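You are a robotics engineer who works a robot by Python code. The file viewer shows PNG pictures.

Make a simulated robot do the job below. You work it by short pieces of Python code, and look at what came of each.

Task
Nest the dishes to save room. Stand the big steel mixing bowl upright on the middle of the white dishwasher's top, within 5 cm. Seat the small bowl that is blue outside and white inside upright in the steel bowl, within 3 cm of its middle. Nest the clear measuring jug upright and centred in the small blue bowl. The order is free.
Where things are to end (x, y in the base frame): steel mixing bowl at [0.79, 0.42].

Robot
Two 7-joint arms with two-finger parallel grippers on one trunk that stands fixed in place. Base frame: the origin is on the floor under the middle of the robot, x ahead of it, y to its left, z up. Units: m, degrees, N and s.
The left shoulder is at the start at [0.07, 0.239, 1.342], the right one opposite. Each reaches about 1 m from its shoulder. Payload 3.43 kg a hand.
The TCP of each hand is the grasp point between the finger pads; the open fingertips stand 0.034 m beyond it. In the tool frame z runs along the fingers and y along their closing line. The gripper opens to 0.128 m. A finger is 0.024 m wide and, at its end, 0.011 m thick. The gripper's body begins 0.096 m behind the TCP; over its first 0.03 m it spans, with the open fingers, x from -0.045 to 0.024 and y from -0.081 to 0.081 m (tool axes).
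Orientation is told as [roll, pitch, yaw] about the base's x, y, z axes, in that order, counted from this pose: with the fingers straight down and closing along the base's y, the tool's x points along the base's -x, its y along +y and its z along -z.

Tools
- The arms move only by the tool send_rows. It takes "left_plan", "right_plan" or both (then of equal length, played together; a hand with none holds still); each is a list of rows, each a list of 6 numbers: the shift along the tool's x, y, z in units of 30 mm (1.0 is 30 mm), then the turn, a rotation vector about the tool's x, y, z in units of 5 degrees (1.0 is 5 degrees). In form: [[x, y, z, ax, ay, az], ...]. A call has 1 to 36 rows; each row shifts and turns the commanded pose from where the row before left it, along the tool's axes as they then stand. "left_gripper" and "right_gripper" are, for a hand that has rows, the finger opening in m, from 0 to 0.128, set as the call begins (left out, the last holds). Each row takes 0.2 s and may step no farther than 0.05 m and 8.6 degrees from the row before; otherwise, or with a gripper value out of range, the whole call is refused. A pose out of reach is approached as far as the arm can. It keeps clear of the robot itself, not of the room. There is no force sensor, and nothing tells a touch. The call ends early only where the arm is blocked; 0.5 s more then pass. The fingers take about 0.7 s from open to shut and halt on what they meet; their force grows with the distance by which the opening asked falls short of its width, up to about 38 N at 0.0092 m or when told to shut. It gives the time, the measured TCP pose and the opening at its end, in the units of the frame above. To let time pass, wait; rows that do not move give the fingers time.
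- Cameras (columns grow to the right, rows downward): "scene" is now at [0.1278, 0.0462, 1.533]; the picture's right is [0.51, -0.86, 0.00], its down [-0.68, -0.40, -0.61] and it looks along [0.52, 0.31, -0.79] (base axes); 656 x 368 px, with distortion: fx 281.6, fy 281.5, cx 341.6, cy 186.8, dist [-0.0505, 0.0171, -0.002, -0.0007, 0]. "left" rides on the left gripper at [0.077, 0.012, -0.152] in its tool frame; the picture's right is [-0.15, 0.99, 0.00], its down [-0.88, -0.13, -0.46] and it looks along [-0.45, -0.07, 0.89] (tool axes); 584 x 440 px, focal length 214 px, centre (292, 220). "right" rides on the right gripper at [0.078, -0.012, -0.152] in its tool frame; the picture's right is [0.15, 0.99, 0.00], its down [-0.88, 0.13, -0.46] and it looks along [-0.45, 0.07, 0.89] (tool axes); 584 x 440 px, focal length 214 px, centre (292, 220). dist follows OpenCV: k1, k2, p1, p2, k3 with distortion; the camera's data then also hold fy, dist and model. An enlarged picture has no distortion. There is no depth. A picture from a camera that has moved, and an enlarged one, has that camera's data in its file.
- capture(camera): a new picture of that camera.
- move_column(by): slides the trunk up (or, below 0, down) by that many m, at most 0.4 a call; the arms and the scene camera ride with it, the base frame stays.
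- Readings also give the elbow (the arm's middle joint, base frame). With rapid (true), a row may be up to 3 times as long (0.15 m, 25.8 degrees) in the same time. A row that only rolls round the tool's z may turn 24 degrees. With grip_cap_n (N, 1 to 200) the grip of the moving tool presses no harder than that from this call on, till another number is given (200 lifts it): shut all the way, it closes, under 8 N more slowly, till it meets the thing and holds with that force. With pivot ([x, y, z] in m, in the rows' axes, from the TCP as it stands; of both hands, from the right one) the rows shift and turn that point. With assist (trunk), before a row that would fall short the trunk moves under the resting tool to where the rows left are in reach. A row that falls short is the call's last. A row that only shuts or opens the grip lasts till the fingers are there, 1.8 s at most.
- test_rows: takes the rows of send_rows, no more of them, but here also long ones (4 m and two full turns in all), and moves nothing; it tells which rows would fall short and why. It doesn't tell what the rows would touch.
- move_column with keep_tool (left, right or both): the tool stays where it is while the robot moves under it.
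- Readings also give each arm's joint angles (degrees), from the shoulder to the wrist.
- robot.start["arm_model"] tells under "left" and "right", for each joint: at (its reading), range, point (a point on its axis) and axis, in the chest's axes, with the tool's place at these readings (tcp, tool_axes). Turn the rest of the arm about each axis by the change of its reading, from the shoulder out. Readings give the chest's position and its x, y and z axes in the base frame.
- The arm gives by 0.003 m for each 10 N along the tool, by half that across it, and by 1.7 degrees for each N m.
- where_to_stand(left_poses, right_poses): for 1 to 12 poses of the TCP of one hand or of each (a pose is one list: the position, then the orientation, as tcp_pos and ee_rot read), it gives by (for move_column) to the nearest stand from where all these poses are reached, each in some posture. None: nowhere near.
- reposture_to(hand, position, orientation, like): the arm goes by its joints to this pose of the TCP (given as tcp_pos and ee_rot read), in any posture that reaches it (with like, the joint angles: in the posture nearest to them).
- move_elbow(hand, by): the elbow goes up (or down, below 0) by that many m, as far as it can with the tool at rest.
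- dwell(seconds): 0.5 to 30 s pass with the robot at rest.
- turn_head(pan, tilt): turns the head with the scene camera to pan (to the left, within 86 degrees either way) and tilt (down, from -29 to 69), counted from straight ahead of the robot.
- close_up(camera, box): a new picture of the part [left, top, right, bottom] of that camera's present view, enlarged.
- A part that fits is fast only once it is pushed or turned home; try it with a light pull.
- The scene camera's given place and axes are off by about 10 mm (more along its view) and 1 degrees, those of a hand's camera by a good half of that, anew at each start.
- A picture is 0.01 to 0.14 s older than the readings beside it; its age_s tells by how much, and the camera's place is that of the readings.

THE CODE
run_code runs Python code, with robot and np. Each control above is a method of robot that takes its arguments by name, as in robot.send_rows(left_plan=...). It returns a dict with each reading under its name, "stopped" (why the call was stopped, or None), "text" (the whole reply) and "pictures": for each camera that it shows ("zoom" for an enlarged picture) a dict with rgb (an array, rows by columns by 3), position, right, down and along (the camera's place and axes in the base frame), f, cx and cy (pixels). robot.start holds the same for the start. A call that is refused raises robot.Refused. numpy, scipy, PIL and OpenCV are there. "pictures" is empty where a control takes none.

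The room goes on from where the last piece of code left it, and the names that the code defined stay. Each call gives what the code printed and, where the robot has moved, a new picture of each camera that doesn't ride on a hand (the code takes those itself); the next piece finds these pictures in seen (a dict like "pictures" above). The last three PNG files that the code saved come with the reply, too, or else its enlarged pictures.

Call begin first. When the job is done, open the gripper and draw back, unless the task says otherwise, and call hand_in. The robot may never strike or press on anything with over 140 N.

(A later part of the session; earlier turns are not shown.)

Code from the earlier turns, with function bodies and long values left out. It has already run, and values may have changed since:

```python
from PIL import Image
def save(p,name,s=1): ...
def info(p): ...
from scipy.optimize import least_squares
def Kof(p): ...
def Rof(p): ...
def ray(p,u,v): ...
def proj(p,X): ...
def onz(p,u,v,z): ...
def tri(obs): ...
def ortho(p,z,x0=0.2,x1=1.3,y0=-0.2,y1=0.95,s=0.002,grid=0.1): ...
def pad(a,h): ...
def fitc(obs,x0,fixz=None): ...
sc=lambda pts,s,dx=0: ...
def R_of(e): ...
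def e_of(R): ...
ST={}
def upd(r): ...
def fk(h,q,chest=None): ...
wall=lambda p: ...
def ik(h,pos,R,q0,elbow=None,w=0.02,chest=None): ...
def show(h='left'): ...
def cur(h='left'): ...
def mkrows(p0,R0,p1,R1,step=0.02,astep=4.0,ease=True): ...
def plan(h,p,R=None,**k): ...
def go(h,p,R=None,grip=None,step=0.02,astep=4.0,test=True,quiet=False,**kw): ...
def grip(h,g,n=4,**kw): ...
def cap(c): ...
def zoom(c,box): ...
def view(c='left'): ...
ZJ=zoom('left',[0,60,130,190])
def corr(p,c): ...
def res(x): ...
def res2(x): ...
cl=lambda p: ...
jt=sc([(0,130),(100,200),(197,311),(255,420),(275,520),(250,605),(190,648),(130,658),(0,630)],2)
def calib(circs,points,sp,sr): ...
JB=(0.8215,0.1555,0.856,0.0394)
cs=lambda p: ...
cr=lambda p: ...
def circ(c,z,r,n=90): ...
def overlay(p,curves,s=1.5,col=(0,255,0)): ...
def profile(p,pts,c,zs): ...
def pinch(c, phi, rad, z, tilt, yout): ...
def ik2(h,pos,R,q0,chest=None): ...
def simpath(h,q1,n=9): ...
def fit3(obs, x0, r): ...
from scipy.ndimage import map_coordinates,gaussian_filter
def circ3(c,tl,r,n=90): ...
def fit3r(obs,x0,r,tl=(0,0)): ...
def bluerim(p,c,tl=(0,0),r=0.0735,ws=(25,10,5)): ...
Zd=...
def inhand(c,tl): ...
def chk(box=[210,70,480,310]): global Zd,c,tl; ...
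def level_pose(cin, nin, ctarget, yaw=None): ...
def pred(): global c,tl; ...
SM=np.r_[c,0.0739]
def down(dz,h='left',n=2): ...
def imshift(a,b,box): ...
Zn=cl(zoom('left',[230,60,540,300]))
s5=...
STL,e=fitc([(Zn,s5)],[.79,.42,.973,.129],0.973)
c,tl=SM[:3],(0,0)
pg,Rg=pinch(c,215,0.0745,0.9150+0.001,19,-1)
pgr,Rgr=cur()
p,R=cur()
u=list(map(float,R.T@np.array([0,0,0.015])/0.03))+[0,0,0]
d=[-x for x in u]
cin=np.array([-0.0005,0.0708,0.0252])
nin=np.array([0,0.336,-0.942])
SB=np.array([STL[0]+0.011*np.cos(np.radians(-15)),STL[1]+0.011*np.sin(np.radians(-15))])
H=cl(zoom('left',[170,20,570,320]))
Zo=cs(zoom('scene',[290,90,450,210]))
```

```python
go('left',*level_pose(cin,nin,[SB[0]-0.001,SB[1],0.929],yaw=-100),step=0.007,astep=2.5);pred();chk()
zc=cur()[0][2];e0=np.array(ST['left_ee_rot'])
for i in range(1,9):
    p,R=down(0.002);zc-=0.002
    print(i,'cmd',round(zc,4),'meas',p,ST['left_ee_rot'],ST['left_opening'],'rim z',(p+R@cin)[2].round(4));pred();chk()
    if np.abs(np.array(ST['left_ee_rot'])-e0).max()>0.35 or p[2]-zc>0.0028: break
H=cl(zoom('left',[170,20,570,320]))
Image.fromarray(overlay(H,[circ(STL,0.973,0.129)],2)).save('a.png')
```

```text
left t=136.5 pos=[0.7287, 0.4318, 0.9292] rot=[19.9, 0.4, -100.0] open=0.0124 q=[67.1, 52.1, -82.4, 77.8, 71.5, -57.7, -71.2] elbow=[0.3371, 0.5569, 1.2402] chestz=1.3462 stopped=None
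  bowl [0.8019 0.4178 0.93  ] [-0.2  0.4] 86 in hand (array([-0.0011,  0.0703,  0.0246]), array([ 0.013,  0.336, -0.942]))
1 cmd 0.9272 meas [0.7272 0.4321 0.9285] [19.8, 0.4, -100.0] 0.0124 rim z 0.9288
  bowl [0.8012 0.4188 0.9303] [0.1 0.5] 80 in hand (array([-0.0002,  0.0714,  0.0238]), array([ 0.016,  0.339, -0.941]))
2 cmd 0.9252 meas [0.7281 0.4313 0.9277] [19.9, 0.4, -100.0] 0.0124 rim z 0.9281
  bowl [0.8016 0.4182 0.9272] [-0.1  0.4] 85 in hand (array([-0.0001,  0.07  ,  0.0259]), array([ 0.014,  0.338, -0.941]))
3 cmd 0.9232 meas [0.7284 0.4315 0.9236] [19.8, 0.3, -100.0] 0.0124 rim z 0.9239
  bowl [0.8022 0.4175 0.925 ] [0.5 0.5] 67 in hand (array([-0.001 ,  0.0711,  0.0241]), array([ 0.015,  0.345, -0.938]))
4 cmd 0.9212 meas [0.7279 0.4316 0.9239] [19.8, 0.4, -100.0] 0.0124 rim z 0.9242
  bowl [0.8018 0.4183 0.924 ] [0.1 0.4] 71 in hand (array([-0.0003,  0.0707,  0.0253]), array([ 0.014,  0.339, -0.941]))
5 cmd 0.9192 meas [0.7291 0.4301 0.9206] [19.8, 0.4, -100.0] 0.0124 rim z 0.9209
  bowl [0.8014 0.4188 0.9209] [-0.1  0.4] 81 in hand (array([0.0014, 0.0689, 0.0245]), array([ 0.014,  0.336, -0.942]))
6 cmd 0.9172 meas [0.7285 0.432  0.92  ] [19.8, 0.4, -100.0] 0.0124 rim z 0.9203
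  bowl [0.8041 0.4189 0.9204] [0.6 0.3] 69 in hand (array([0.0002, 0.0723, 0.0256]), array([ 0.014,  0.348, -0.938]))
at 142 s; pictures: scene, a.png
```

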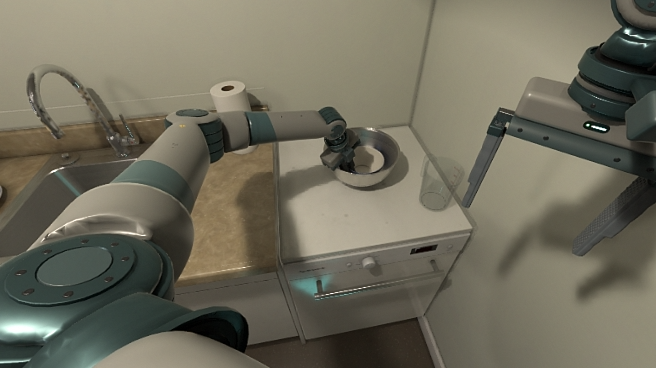

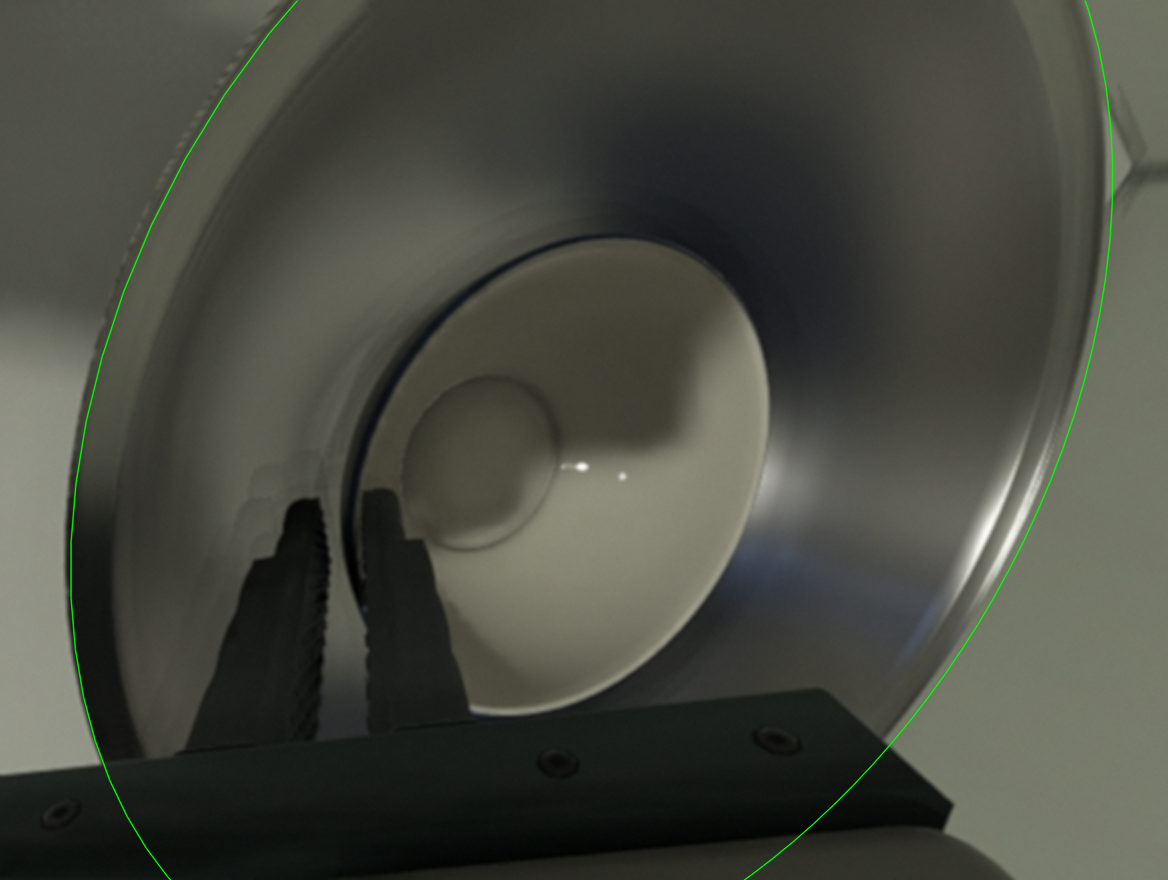

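```python
for i in range(1,4):
    p,R=down(0.002);zc-=0.002
    print(i,'cmd',round(zc,4),'meas',p,ST['left_ee_rot'],ST['left_opening'],'rim z',(p+R@cin)[2].round(4));pred();chk()
    if np.abs(np.array(ST['left_ee_rot'])-e0).max()>0.25 or p[2]-zc>0.0042: break
H2=cl(zoom('left',[170,20,570,320]))
Image.fromarray(np.hstack([H['rgb'],H2['rgb']])).save('a.png')
```

```text
1 cmd 0.9152 meas [0.7282 0.4321 0.9195] [20.1, 0.0, -100.2] 0.0124 rim z 0.9202
  bowl [0.8029 0.4183 0.9203] [0.5 0.8] 60 in hand (array([-0.0004,  0.0716,  0.0254]), array([ 0.015,  0.349, -0.937]))
at 142 s; pictures: scene, a.png
```

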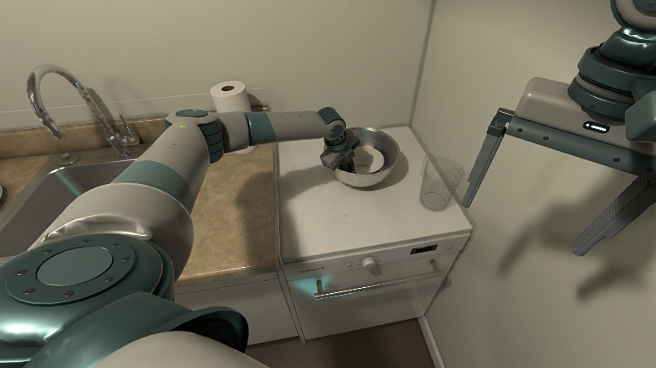

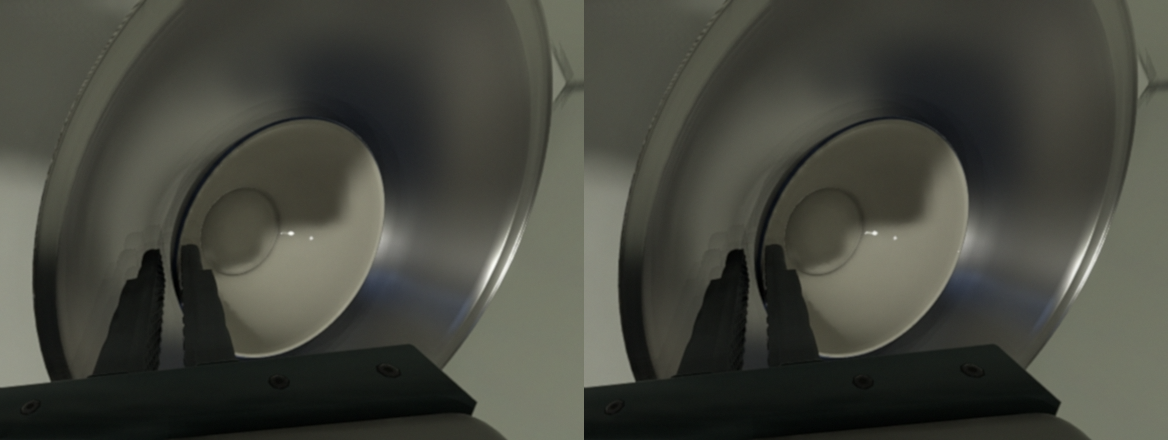

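```python
p,R=down(-0.0015)
grip('left',0.022,n=4);chk()
p,R=cur();go('left',p-R[:,2]*0.045,R,step=0.008);chk()
p,R=cur();go('left',p+[0,0,0.09],R,step=0.015);chk()
go('left',[0.75,0.36,1.10],[0,-5,-20],grip=0.1)
Zn=cl(zoom('left',[210,30,520,280]));c,tl,n=bluerim(Zn,c,(0,0));print(c,tl,n)
Image.fromarray(overlay(Zn,[circ(STL,0.973,0.129),circ3(c,tl,0.0735)],2)).save('a.png')
```

```text
left t=144.3 pos=[0.728, 0.4323, 0.9199] rot=[20.0, -0.1, -100.0] open=0.0224 q=[66.1, 51.7, -82.2, 76.8, 71.5, -56.6, -71.7] elbow=[0.336, 0.5552, 1.2323] chestz=1.3462 stopped=None
  bowl [0.8039 0.4194 0.9191] [1.  0.6] 54 in hand (array([0.0005, 0.0721, 0.0271]), array([ 0.012,  0.356, -0.934]))
left t=146.3 pos=[0.7127, 0.4356, 0.9625] rot=[20.0, -0.1, -99.9] open=0.0224 q=[68.4, 55.4, -81.0, 83.3, 71.7, -60.8, -69.5] elbow=[0.3235, 0.573, 1.2547] chestz=1.3462 stopped=None
  bowl [0.8018 0.4191 0.9208] [0.7 0.7] 85 in hand (array([-0.0009,  0.0709,  0.0702]), array([ 0.012,  0.351, -0.936]))
left t=149.1 pos=[0.712, 0.435, 1.0499] rot=[20.0, -0.1, -100.0] open=0.0224 q=[75.5, 57.5, -79.2, 87.6, 75.2, -69.3, -69.1] elbow=[0.3184, 0.5835, 1.2894] chestz=1.35 stopped=None
  bowl [0.8016 0.418  0.9193] [0.5 1.5] 90 in hand (array([-0.001 ,  0.041 ,  0.1539]), array([ 0.026,  0.346, -0.938]))
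left t=153.9 pos=[0.7507, 0.3604, 1.1009] rot=[0.1, -4.6, -20.0] open=0.0998 q=[81.9, 40.0, -75.7, 68.8, 80.0, -91.4, 7.5] elbow=[0.4162, 0.4937, 1.31] chestz=1.3492 stopped=None
[0.8029 0.4169 0.9195] [-0.9  0.2] 99
at 154 s; pictures: scene, a.png
```

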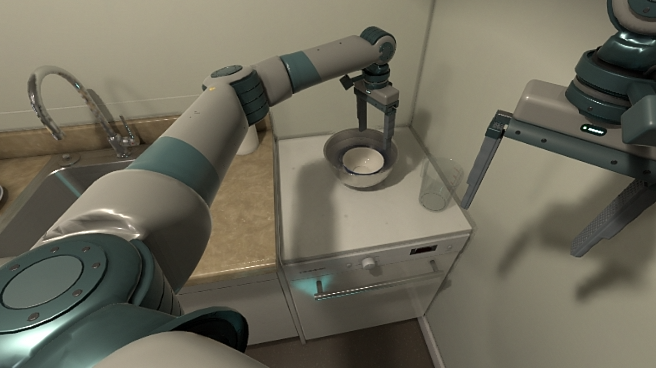

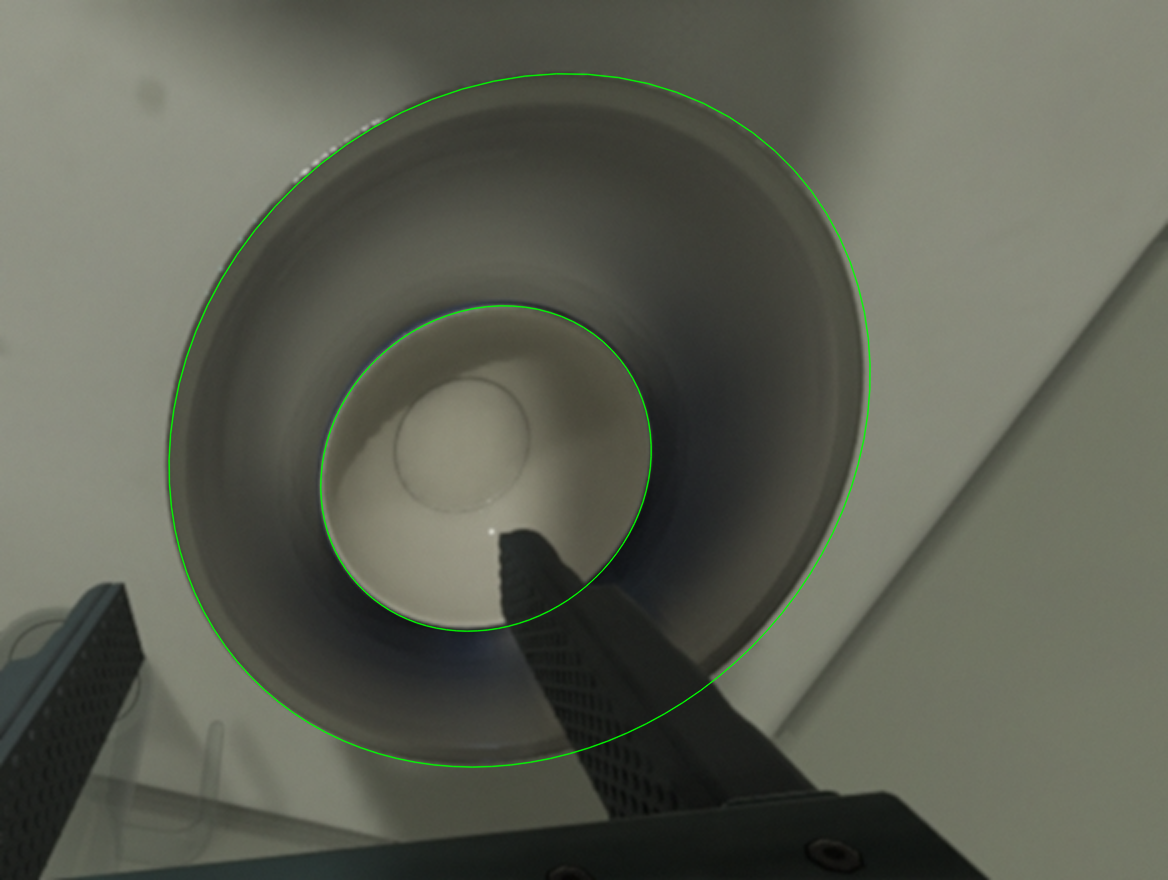

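```python
SBc=np.array([0.8025,0.4178,0.9197])
pj,Rj=pinch(JB,143,0.058,0.985,4,-1);print(pj,e_of(Rj))
go('left',[0.73,0.27,1.10],Rj,grip=0.04,astep=5)
Zp=cl(zoom('left',[270,110,530,310]));save(Zp,'a.png',2)
go('left',pj-Rj[:,2]*0.08,Rj,step=0.015)
Zq=cl(zoom('left',[230,60,510,290]))
Image.fromarray(overlay(Zq,[circ(JB,0.996,0.0587),circ(JB,0.853,0.0396)],2)).save('b.png')
```

```text
[0.7752 0.1904 0.985 ] [   4.    0. -127.]
left t=159.0 pos=[0.7302, 0.2686, 1.0991] rot=[4.3, 0.2, -126.8] open=0.0398 q=[83.6, 36.5, -80.0, 77.2, 83.0, -90.4, -86.9] elbow=[0.4321, 0.467, 1.3159] chestz=1.3467 stopped=None
left t=161.2 pos=[0.7705, 0.1922, 1.0655] rot=[4.0, -0.2, -127.3] open=0.0398 q=[82.3, 24.6, -81.0, 64.0, 81.1, -87.9, -88.6] elbow=[0.4696, 0.3877, 1.2979] chestz=1.3466 stopped=None
at 161 s; pictures: scene, a.png, b.png
```

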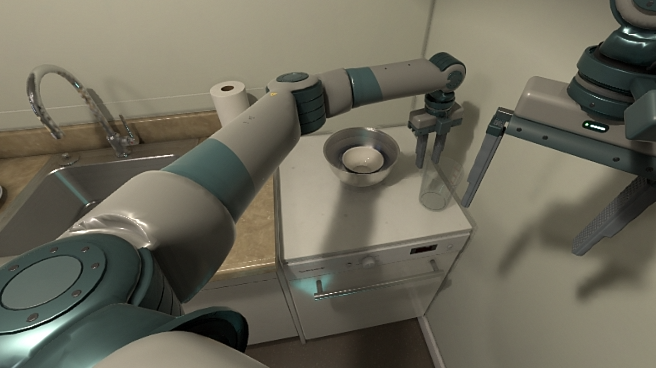

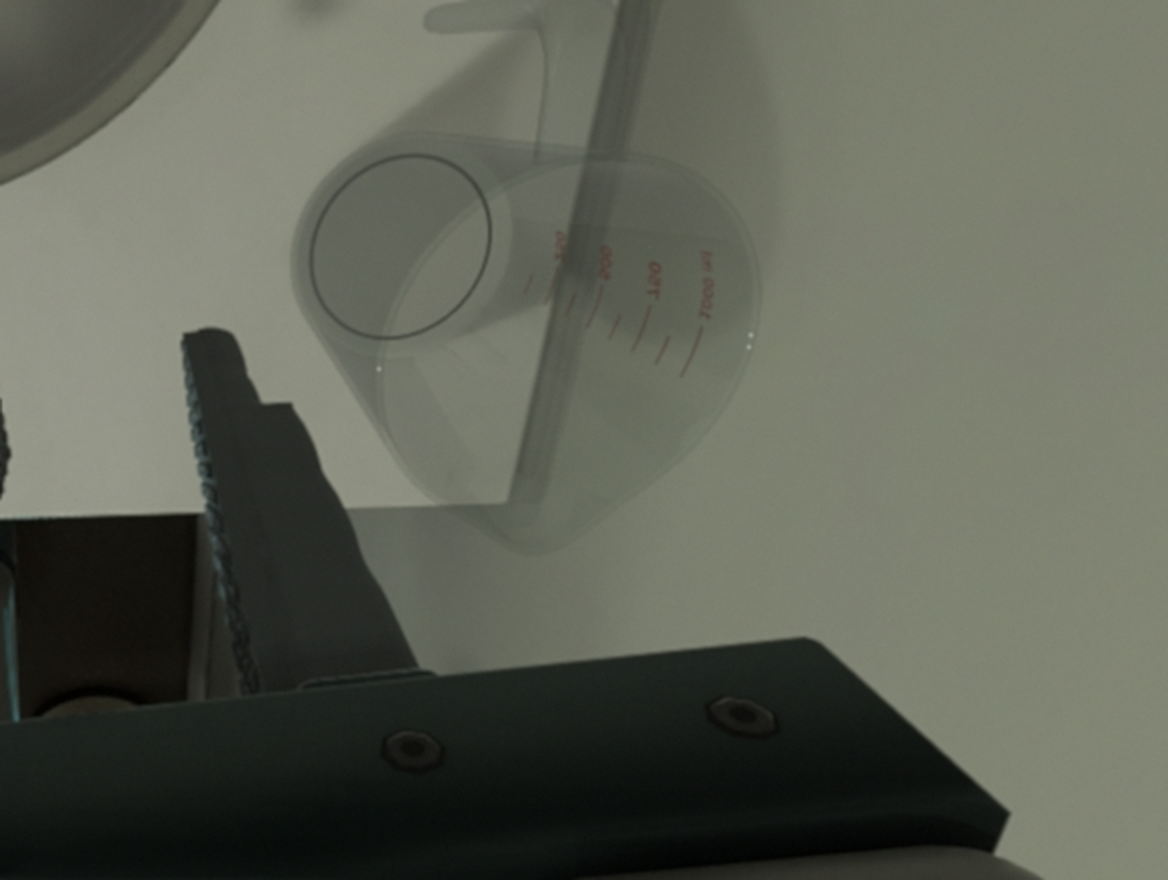

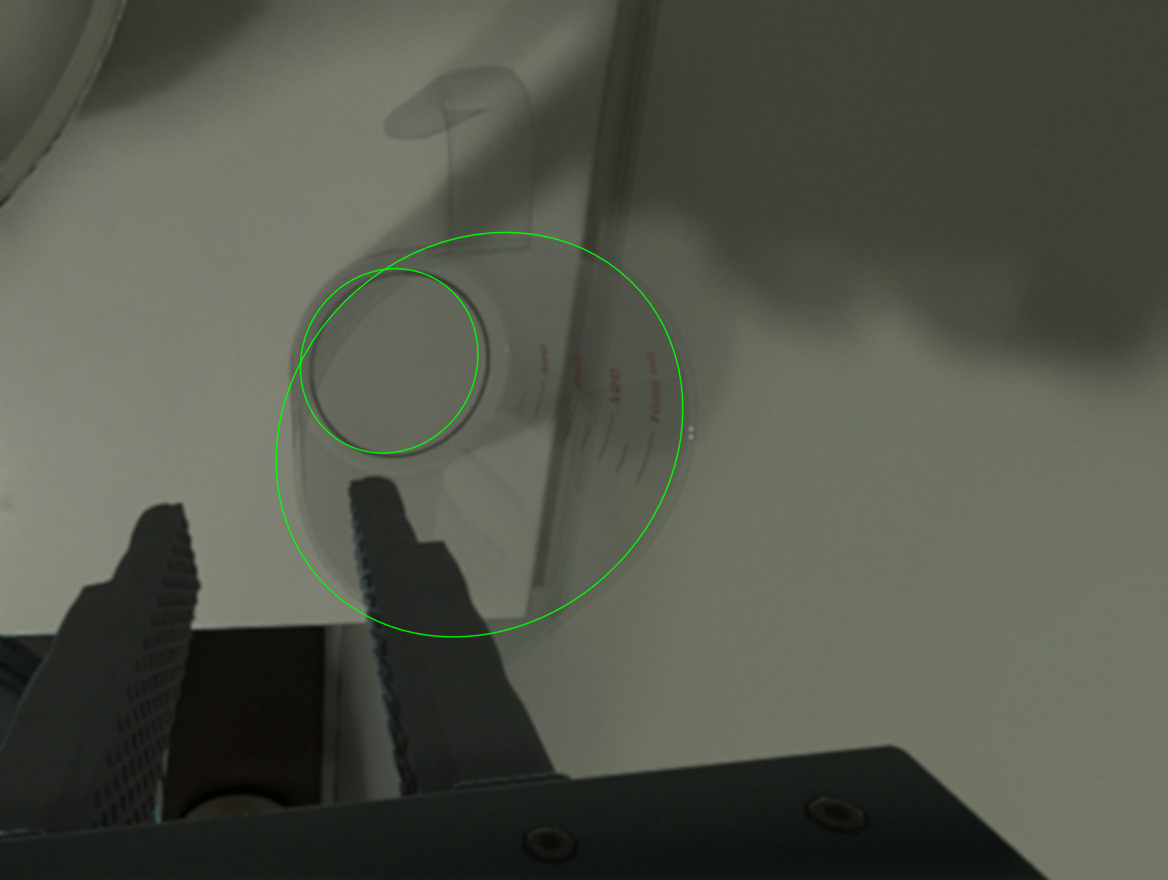

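```python
def darkring(p,c,tl,r,ws=(15,6,3),fixtilt=False):
    g=p['rgb'].astype(float).mean(2);rd=gaussian_filter(g,2.5)-gaussian_filter(g,0.7)
    for w in ws:
        uv=proj(p,circ3(c,tl,r,121))[:-1];m=uv.mean(0);pts=[]
        for i in range(len(uv)):
            t=uv[(i+1)%len(uv)]-uv[i-1];n=np.array([t[1],-t[0]]);n/=np.linalg.norm(n)
            ss=np.arange(-w,w+.01,0.25);Q=uv[i]+ss[:,None]*n
            b=map_coordinates(rd,[Q[:,1],Q[:,0]],order=1);k=b.argmax()
            if b[k]>2 and map_coordinates(g,[Q[:,1],Q[:,0]],order=1).min()>35: pts.append(Q[k])
        c,tl,n=fit3r([(p,pts)],c,r,tl)
    return c,tl,n,pts
r1=darkring(Zp,[0.824,0.151,0.853],(0,0),0.0396);r2=darkring(Zq,[0.824,0.151,0.853],(0,0),0.0396)
print(r1[:3],r2[:3])
print('ring',fitc([(Zp,r1[3]),(Zq,r2[3])],[.82,.15,.853,.04]), fitc([(Zp,r1[3])],[.82,.15,.853,.04],0.852),fitc([(Zq,r2[3])],[.82,.15,.853,.04],0.852))
t1=sc([(377,369),(392,295),(440,225),(510,175),(600,155),(680,168),(740,215),(762,290),(752,350),(715,425),(385,440)],2)
t2=sc([(290,470),(302,380),(345,305),(410,255),(500,235),(600,255),(670,320),(696,410),(680,490),(635,565),(305,540)],2)
print('top',fitc([(Zp,t1),(Zq,t2)],[.82,.15,1,.06]),fitc([(Zp,t1),(Zq,t2),(cl(ZJ),jt)],[.82,.15,1,.06]))
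Ht=tri([(cl(ZJ),632/2,699/2),(Zp,428/2,20/2),(Zq,392/2,126/2),(Zn,217/2,722/2)]);print('handle tip',Ht)
Image.fromarray(overlay(Zq,[circ3(r2[0],r2[1],0.0396),circ(r2[0],0.996,0.0587)],2)).save('b.png')
```

```text
(array([0.8211, 0.1519, 0.8531]), array([0.3, 0.2]), 120) (array([0.8238, 0.151 , 0.8529]), array([-0.1,  0.5]), 120)
ring (array([0.8232, 0.1472, 0.8414, 0.0408]), 0.0007) (array([0.8212, 0.1513, 0.852 , 0.0397]), 0.0002) (array([0.8239, 0.1507, 0.852 , 0.0397]), 0.0002)
top (array([0.8226, 0.151 , 0.9942, 0.0596]), 0.0012) (array([0.8225, 0.153 , 0.9973, 0.0588]), 0.0011)
handle tip (array([0.8765, 0.2266, 0.8857]), [0.0032, 0.002, 0.0015, 0.001])
at 161 s; pictures: b.png
```

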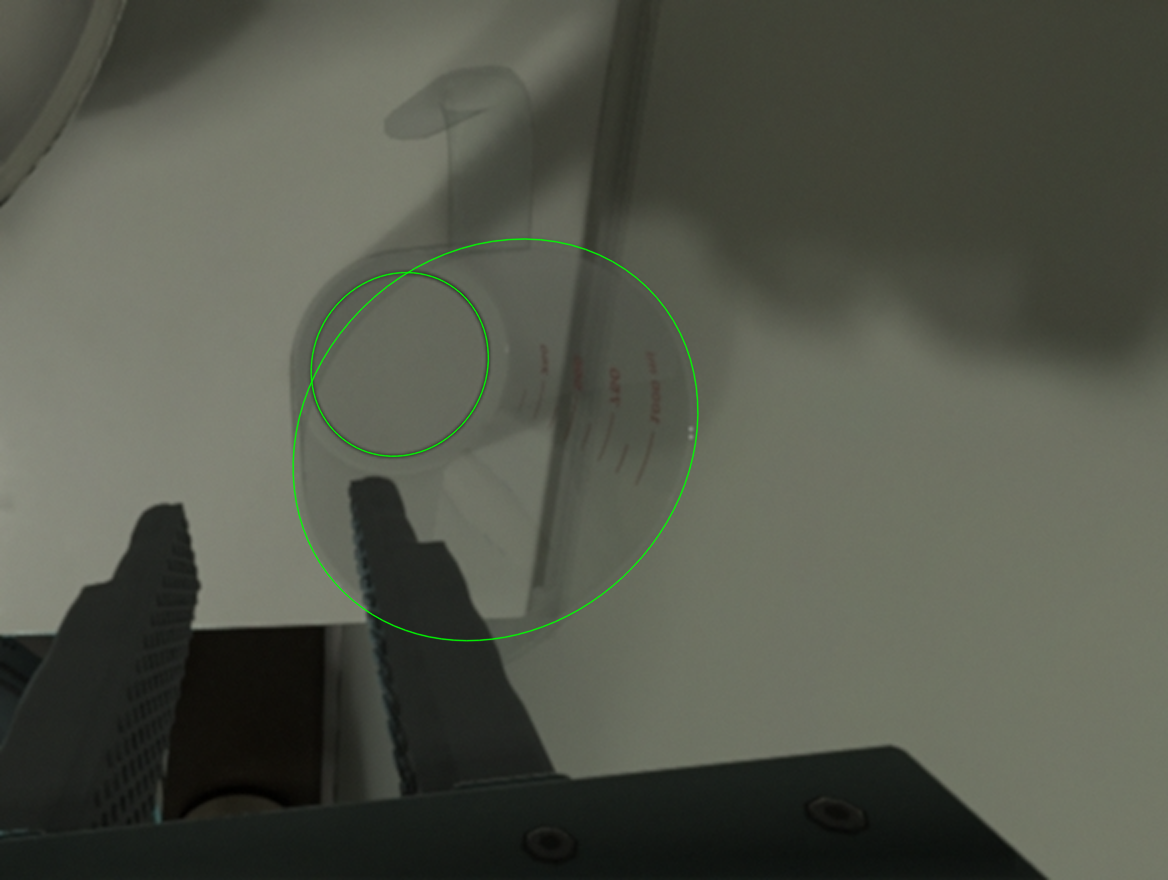

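```python
JC=np.array([0.8235,0.151,0.853])
pj,Rj=pinch(JC,143,0.0568,0.988,4,-1)
go('left',pj-Rj[:,2]*0.05,Rj,step=0.012)
go('left',pj,Rj,step=0.012)
JBOX=[220,30,540,300]
def jchk(ws=(15,6,3)):
    global jc,jtl,Zq
    Zq=cl(zoom('left',JBOX));jc,jtl,n,_=darkring(Zq,jc,jtl,0.0396,ws);print('  jug',jc,jtl,n,'in hand',inhand(jc,jtl))
jc,jtl=JC,(0,0);jchk();A=Zq
grip('left',0.015,n=3);grip('left',0.0,n=5);jchk();B=Zq
pgr,Rgr=cur()
go('left',pgr+[0,0,0.010],Rgr,step=0.004);jc=jc+[0,0,0.01];jchk()
Image.fromarray(np.vstack([np.hstack([A['rgb'],B['rgb']]),np.hstack([Zq['rgb'],(0.5*Zq['rgb']+0.5*B['rgb']).astype(np.uint8)])])).save('a.png')
Zo=cs(zoom('scene',[380,110,490,220]));save(Zo,'b.png',2)
```

```text
left t=162.8 pos=[0.7758, 0.1875, 1.037] rot=[4.0, 0.0, -126.8] open=0.0398 q=[80.7, 23.1, -82.1, 61.4, 80.2, -85.4, -89.1] elbow=[0.4718, 0.3776, 1.2837] chestz=1.3466 stopped=None
left t=164.6 pos=[0.7777, 0.1854, 0.9898] rot=[4.0, 0.0, -126.8] open=0.0398 q=[77.0, 21.7, -82.4, 58.6, 78.1, -81.9, -90.4] elbow=[0.4667, 0.3664, 1.2594] chestz=1.3467 stopped=None
  jug [0.8228 0.1498 0.8528] [-0.   0.1] 108 in hand (array([-0.0015,  0.0477,  0.1407]), array([ 0.001,  0.069, -0.998]))
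left t=165.6 pos=[0.7785, 0.186, 0.9888] rot=[3.9, -0.1, -127.2] open=0.015 q=[77.0, 21.6, -82.4, 58.2, 78.2, -81.9, -91.2] elbow=[0.4721, 0.3681, 1.2587] chestz=1.3467 stopped=None
left t=167.0 pos=[0.7784, 0.1856, 0.9892] rot=[3.7, 0.1, -127.3] open=0.0046 q=[77.0, 21.5, -82.4, 58.2, 78.2, -82.0, -91.1] elbow=[0.4674, 0.3649, 1.2572] chestz=1.3467 stopped=None
  jug [0.8223 0.1715 0.9182] [ 0.3 -4.7] 45 in hand (array([0.0153, 0.0388, 0.0737]), array([-0.06 ,  0.118, -0.991]))
left t=168.7 pos=[0.7776, 0.1861, 0.9995] rot=[3.6, 0.0, -127.3] open=0.0046 q=[78.5, 21.9, -83.8, 58.6, 79.9, -82.1, -90.9] elbow=[0.4695, 0.3699, 1.2685] chestz=1.346 stopped=None
  jug [0.8218 0.1721 0.9251] [-0.6 -4. ] 42 in hand (array([0.0156, 0.0389, 0.077 ]), array([-0.062,  0.097, -0.993]))
at 169 s; pictures: scene, a.png, b.png
```

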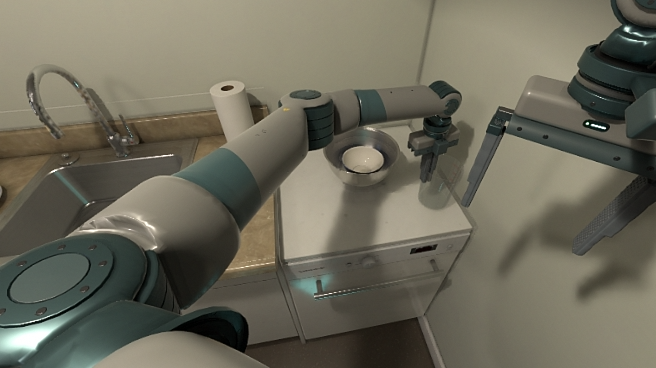

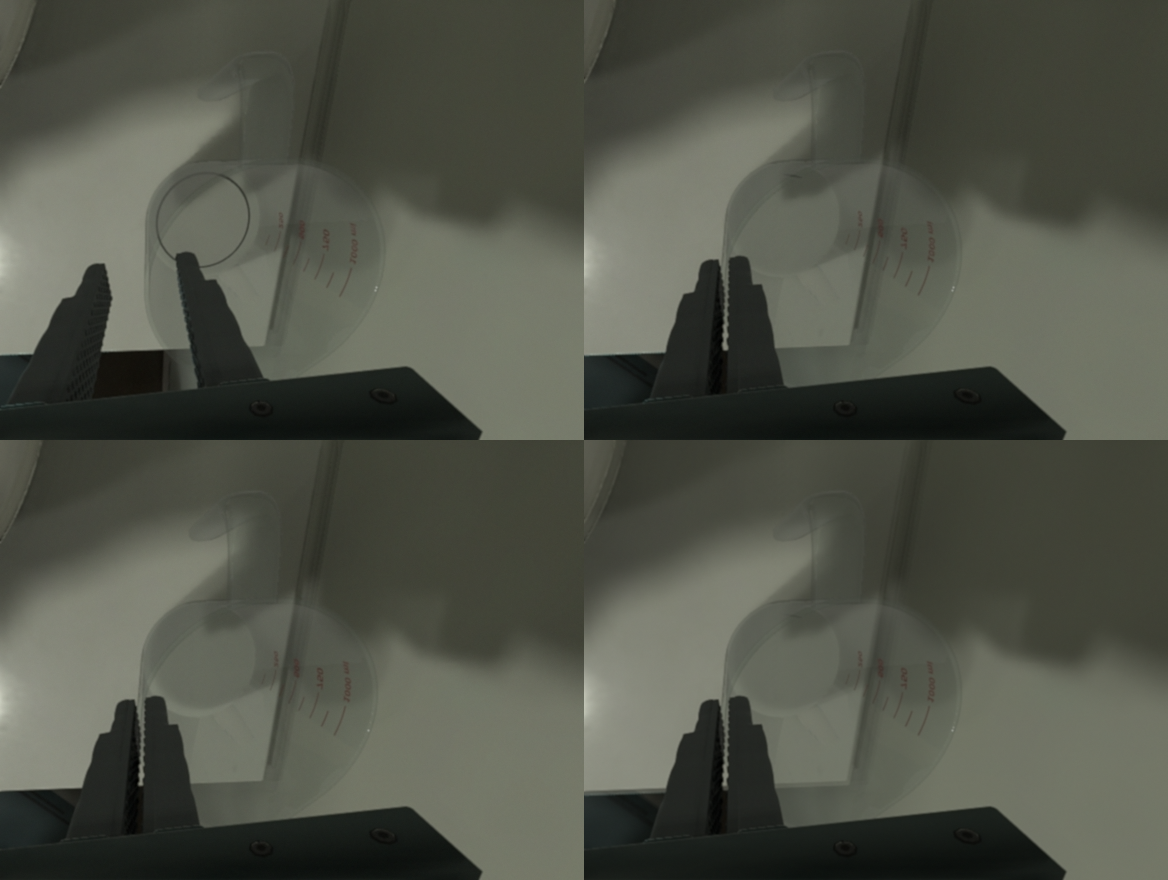

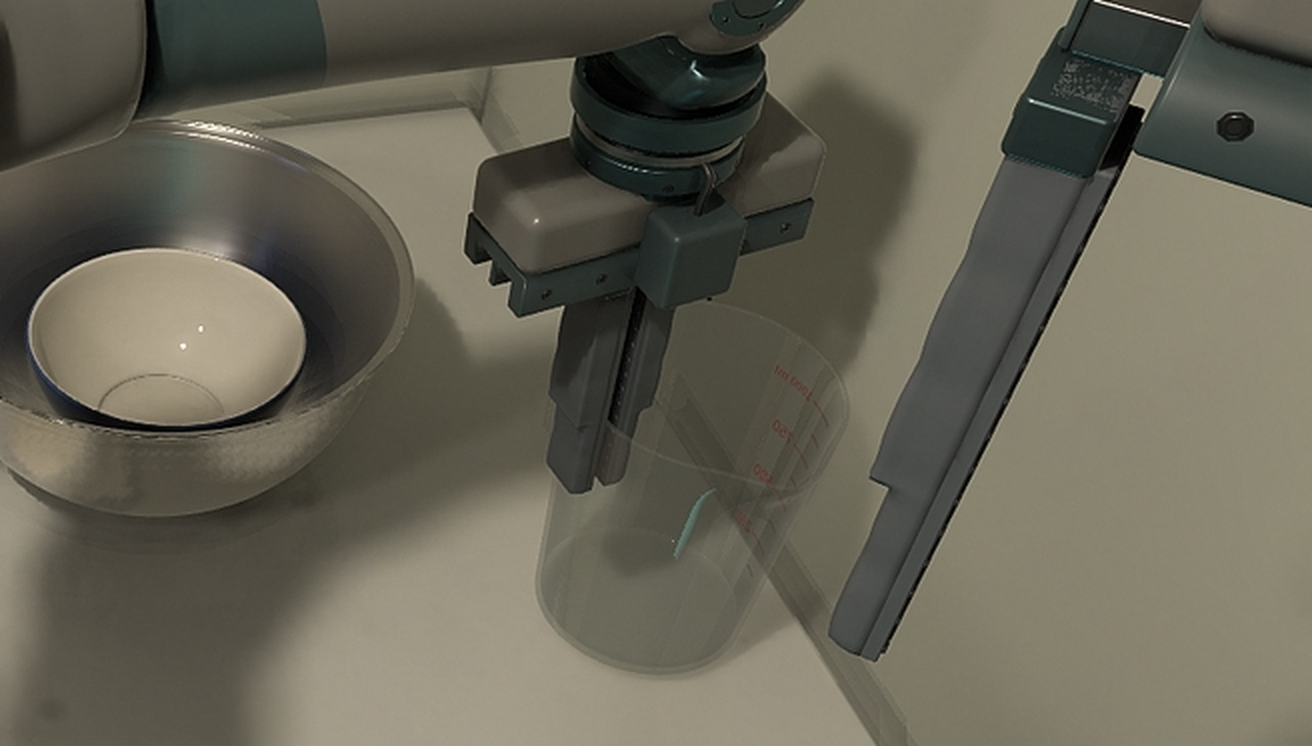

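```python
go('left',pgr+[-0.008,0.008,0.04],Rgr,step=0.008)
Zq=cl(zoom('left',JBOX))
def enh(p,lo=None,hi=None):
    g=gaussian_filter(p['rgb'].astype(float),(0.6,0.6,0));bg=gaussian_filter(g,(10,10,0))
    q=dict(p);q['rgb']=np.clip(128+(g-bg)*9,0,255).astype(np.uint8);return q
def crop(im,b): return im[b[1]:b[3],b[0]:b[2]]
Image.fromarray(crop(overlay(enh(A),[circ([0.8228,0.1498],0.996,0.0587),circ([0.8228,0.1498],0.856,0.049)],3),(360,100,1260,1200))).save('a.png')
Image.fromarray(crop(overlay(enh(Zq),[],3),(360,100,1260,1200))).save('b.png')
Zo=cs(zoom('scene',[400,130,480,215]));save(Zo,'c.png',2)
```

```text
left t=170.3 pos=[0.7705, 0.192, 1.0282] rot=[3.8, 0.2, -127.3] open=0.0046 q=[80.2, 24.1, -83.0, 63.1, 80.1, -84.6, -88.7] elbow=[0.4716, 0.3839, 1.2828] chestz=1.346 stopped=None
at 170 s; pictures: scene, a.png, b.png, c.png
```

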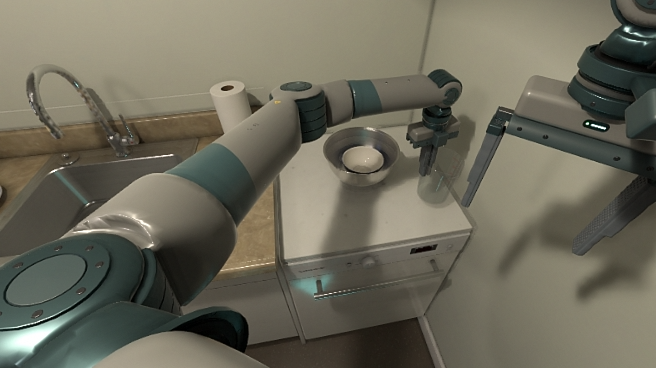

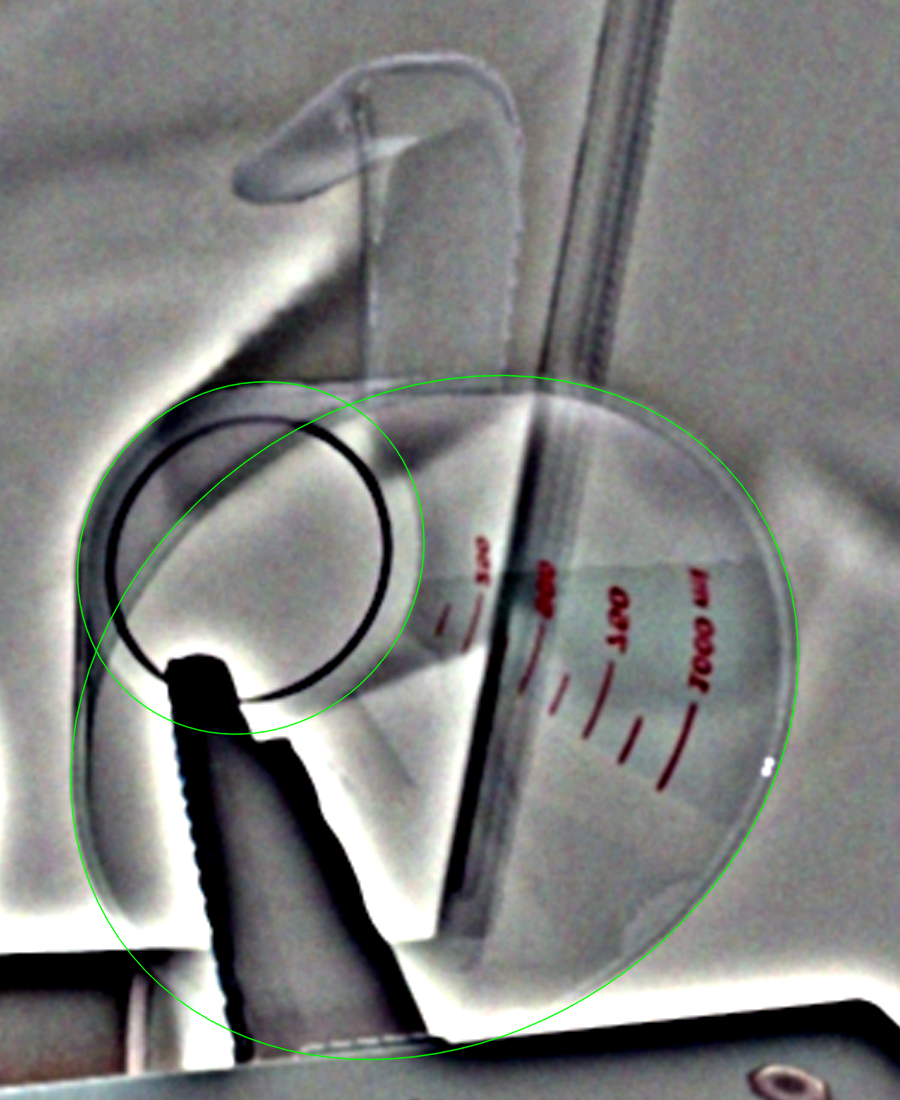

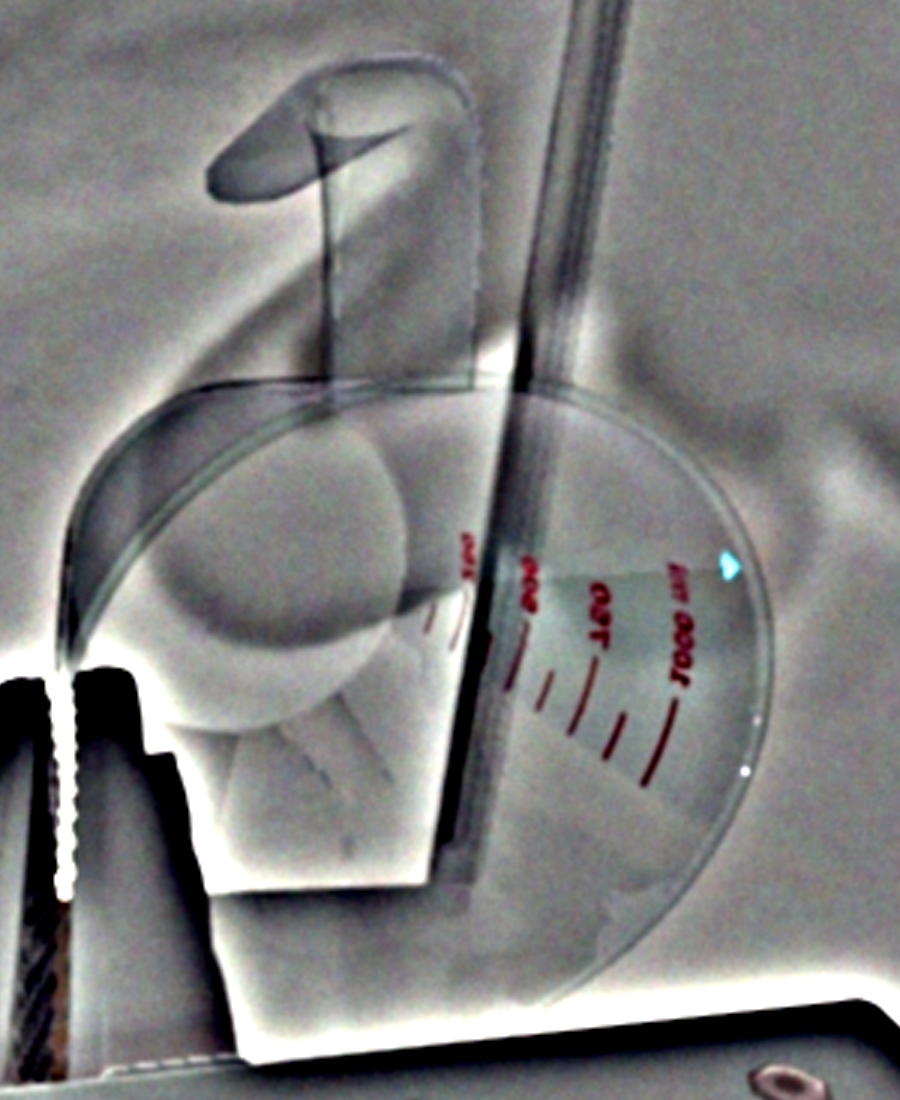

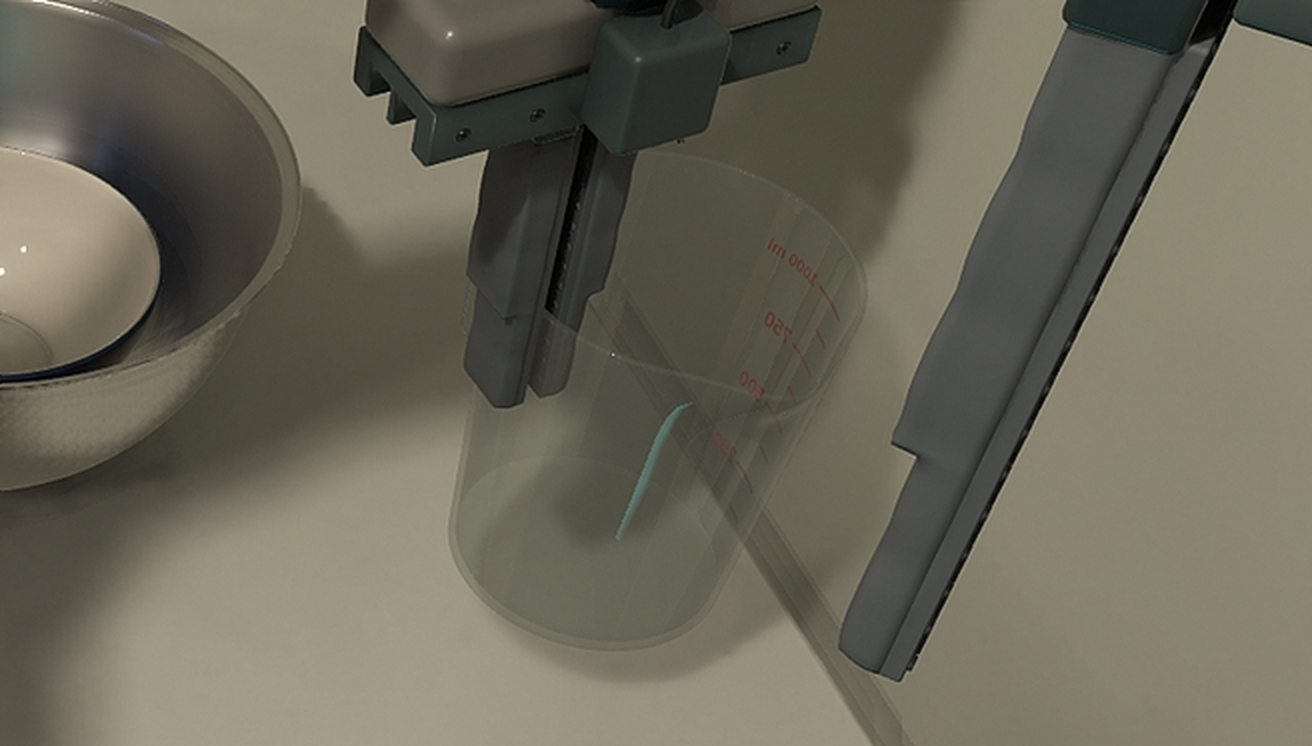

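```python
un=lambda pts:[((u+360+0.5)/3-0.5,(v+100+0.5)/3-0.5) for u,v in pts]
topq=un([(140,548),(200,480),(280,422),(400,378),(500,375),(600,398),(680,458),(745,550),(774,660),(760,765),(715,858),(650,935),(575,993)])
baseq=un([(66,540),(90,475),(150,412),(210,386),(370,445),(400,495),(408,550),(395,615),(340,688),(270,727),(210,733)])
def fitjug(p,top,base,c0):
    def res(q):
        n=np.array([q[3],q[4],1.]);n/=np.linalg.norm(n);o=[]
        for pts,h,r in((top,0.143,0.0585),(base,0.003,0.0488)):
            cc=q[:3]+h*n
            for u,v in pts:
                c_,d=ray(p,u,v);X=c_+d*((cc-c_)@n)/(d@n);o.append(np.linalg.norm(X-cc)-r)
        return o
    s=least_squares(res,list(c0)+[0,0]);return s.x[:3].round(4),np.degrees(np.arctan(s.x[3:])).round(1),np.sqrt(np.mean(s.fun**2)).round(5)
j=fitjug(Zq,topq,baseq,[.81,.16,.89]);print(j,inhand(j[0],j[1]))
cin=np.array([-0.0012,0.0436,0.1405]);nin=np.array([0.001,0.079,-0.997])
go('left',*level_pose(cin,nin,[0.805,0.17,1.0]),step=0.014,astep=2)
go('left',*level_pose(cin,nin,[0.80,0.29,1.0],yaw=-85),step=0.014,astep=3.5)
go('left',*level_pose(cin,nin,[SBc[0],SBc[1],1.0],yaw=-17),step=0.014,astep=3.5)
go('left',*level_pose(cin,nin,[SBc[0],SBc[1],0.935],yaw=-17),step=0.012,astep=3.5)
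def jcurves():
    p,R=cur();b=p+R@cin;n=R@nin;t=np.degrees(np.arctan(n[:2]/n[2]))
    return [circ3(b+0.003*n,t,0.0488),circ3(b+0.143*n,t,0.0585)]
Zr=cl(zoom('left',JBOX));c,tl,n=bluerim(Zr,SBc,(0,0),ws=(10,6,4));p,R=cur();print('bowl',c,tl,n,'jug base',p+R@cin)
Image.fromarray(overlay(Zr,jcurves()+[circ3(c,tl,0.0735)],2)).save('a.png')
Zo=cs(zoom('scene',[310,90,420,200]));save(Zo,'b.png',2)
```

```text
(array([0.813 , 0.1598, 0.8905]), array([ 0.2, -0.5]), np.float64(0.00049)) (array([-0.0003,  0.0441,  0.1409]), array([-0.001,  0.074, -0.997]))
left t=172.6 pos=[0.7654, 0.2059, 1.1373] rot=[4.4, -0.2, -127.3] open=0.0046 q=[88.2, 27.2, -81.1, 67.4, 85.2, -92.2, -87.5] elbow=[0.4651, 0.4051, 1.3401] chestz=1.346 stopped=None
left t=176.1 pos=[0.7421, 0.2866, 1.1363] rot=[5.1, -0.1, -84.7] open=0.0046 q=[86.7, 36.1, -79.2, 75.3, 81.5, -94.2, -46.5] elbow=[0.4355, 0.4689, 1.3302] chestz=1.3457 stopped=None
left t=181.0 pos=[0.7854, 0.3654, 1.1369] rot=[4.6, 0.3, -17.2] open=0.0046 q=[87.9, 31.5, -78.5, 53.3, 77.7, -97.6, 3.2] elbow=[0.45, 0.4341, 1.3372] chestz=1.3455 stopped=None
left t=182.9 pos=[0.7864, 0.3665, 1.0718] rot=[4.6, 0.0, -16.7] open=0.0046 q=[83.0, 31.7, -79.5, 53.4, 76.4, -92.0, 4.1] elbow=[0.4463, 0.4372, 1.3048] chestz=1.3475 stopped=None
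bowl [0.804  0.4184 0.9167] [ 0.6 -0.3] 82 jug base [0.8033 0.4186 0.9352]
at 183 s; pictures: scene, a.png, b.png
```

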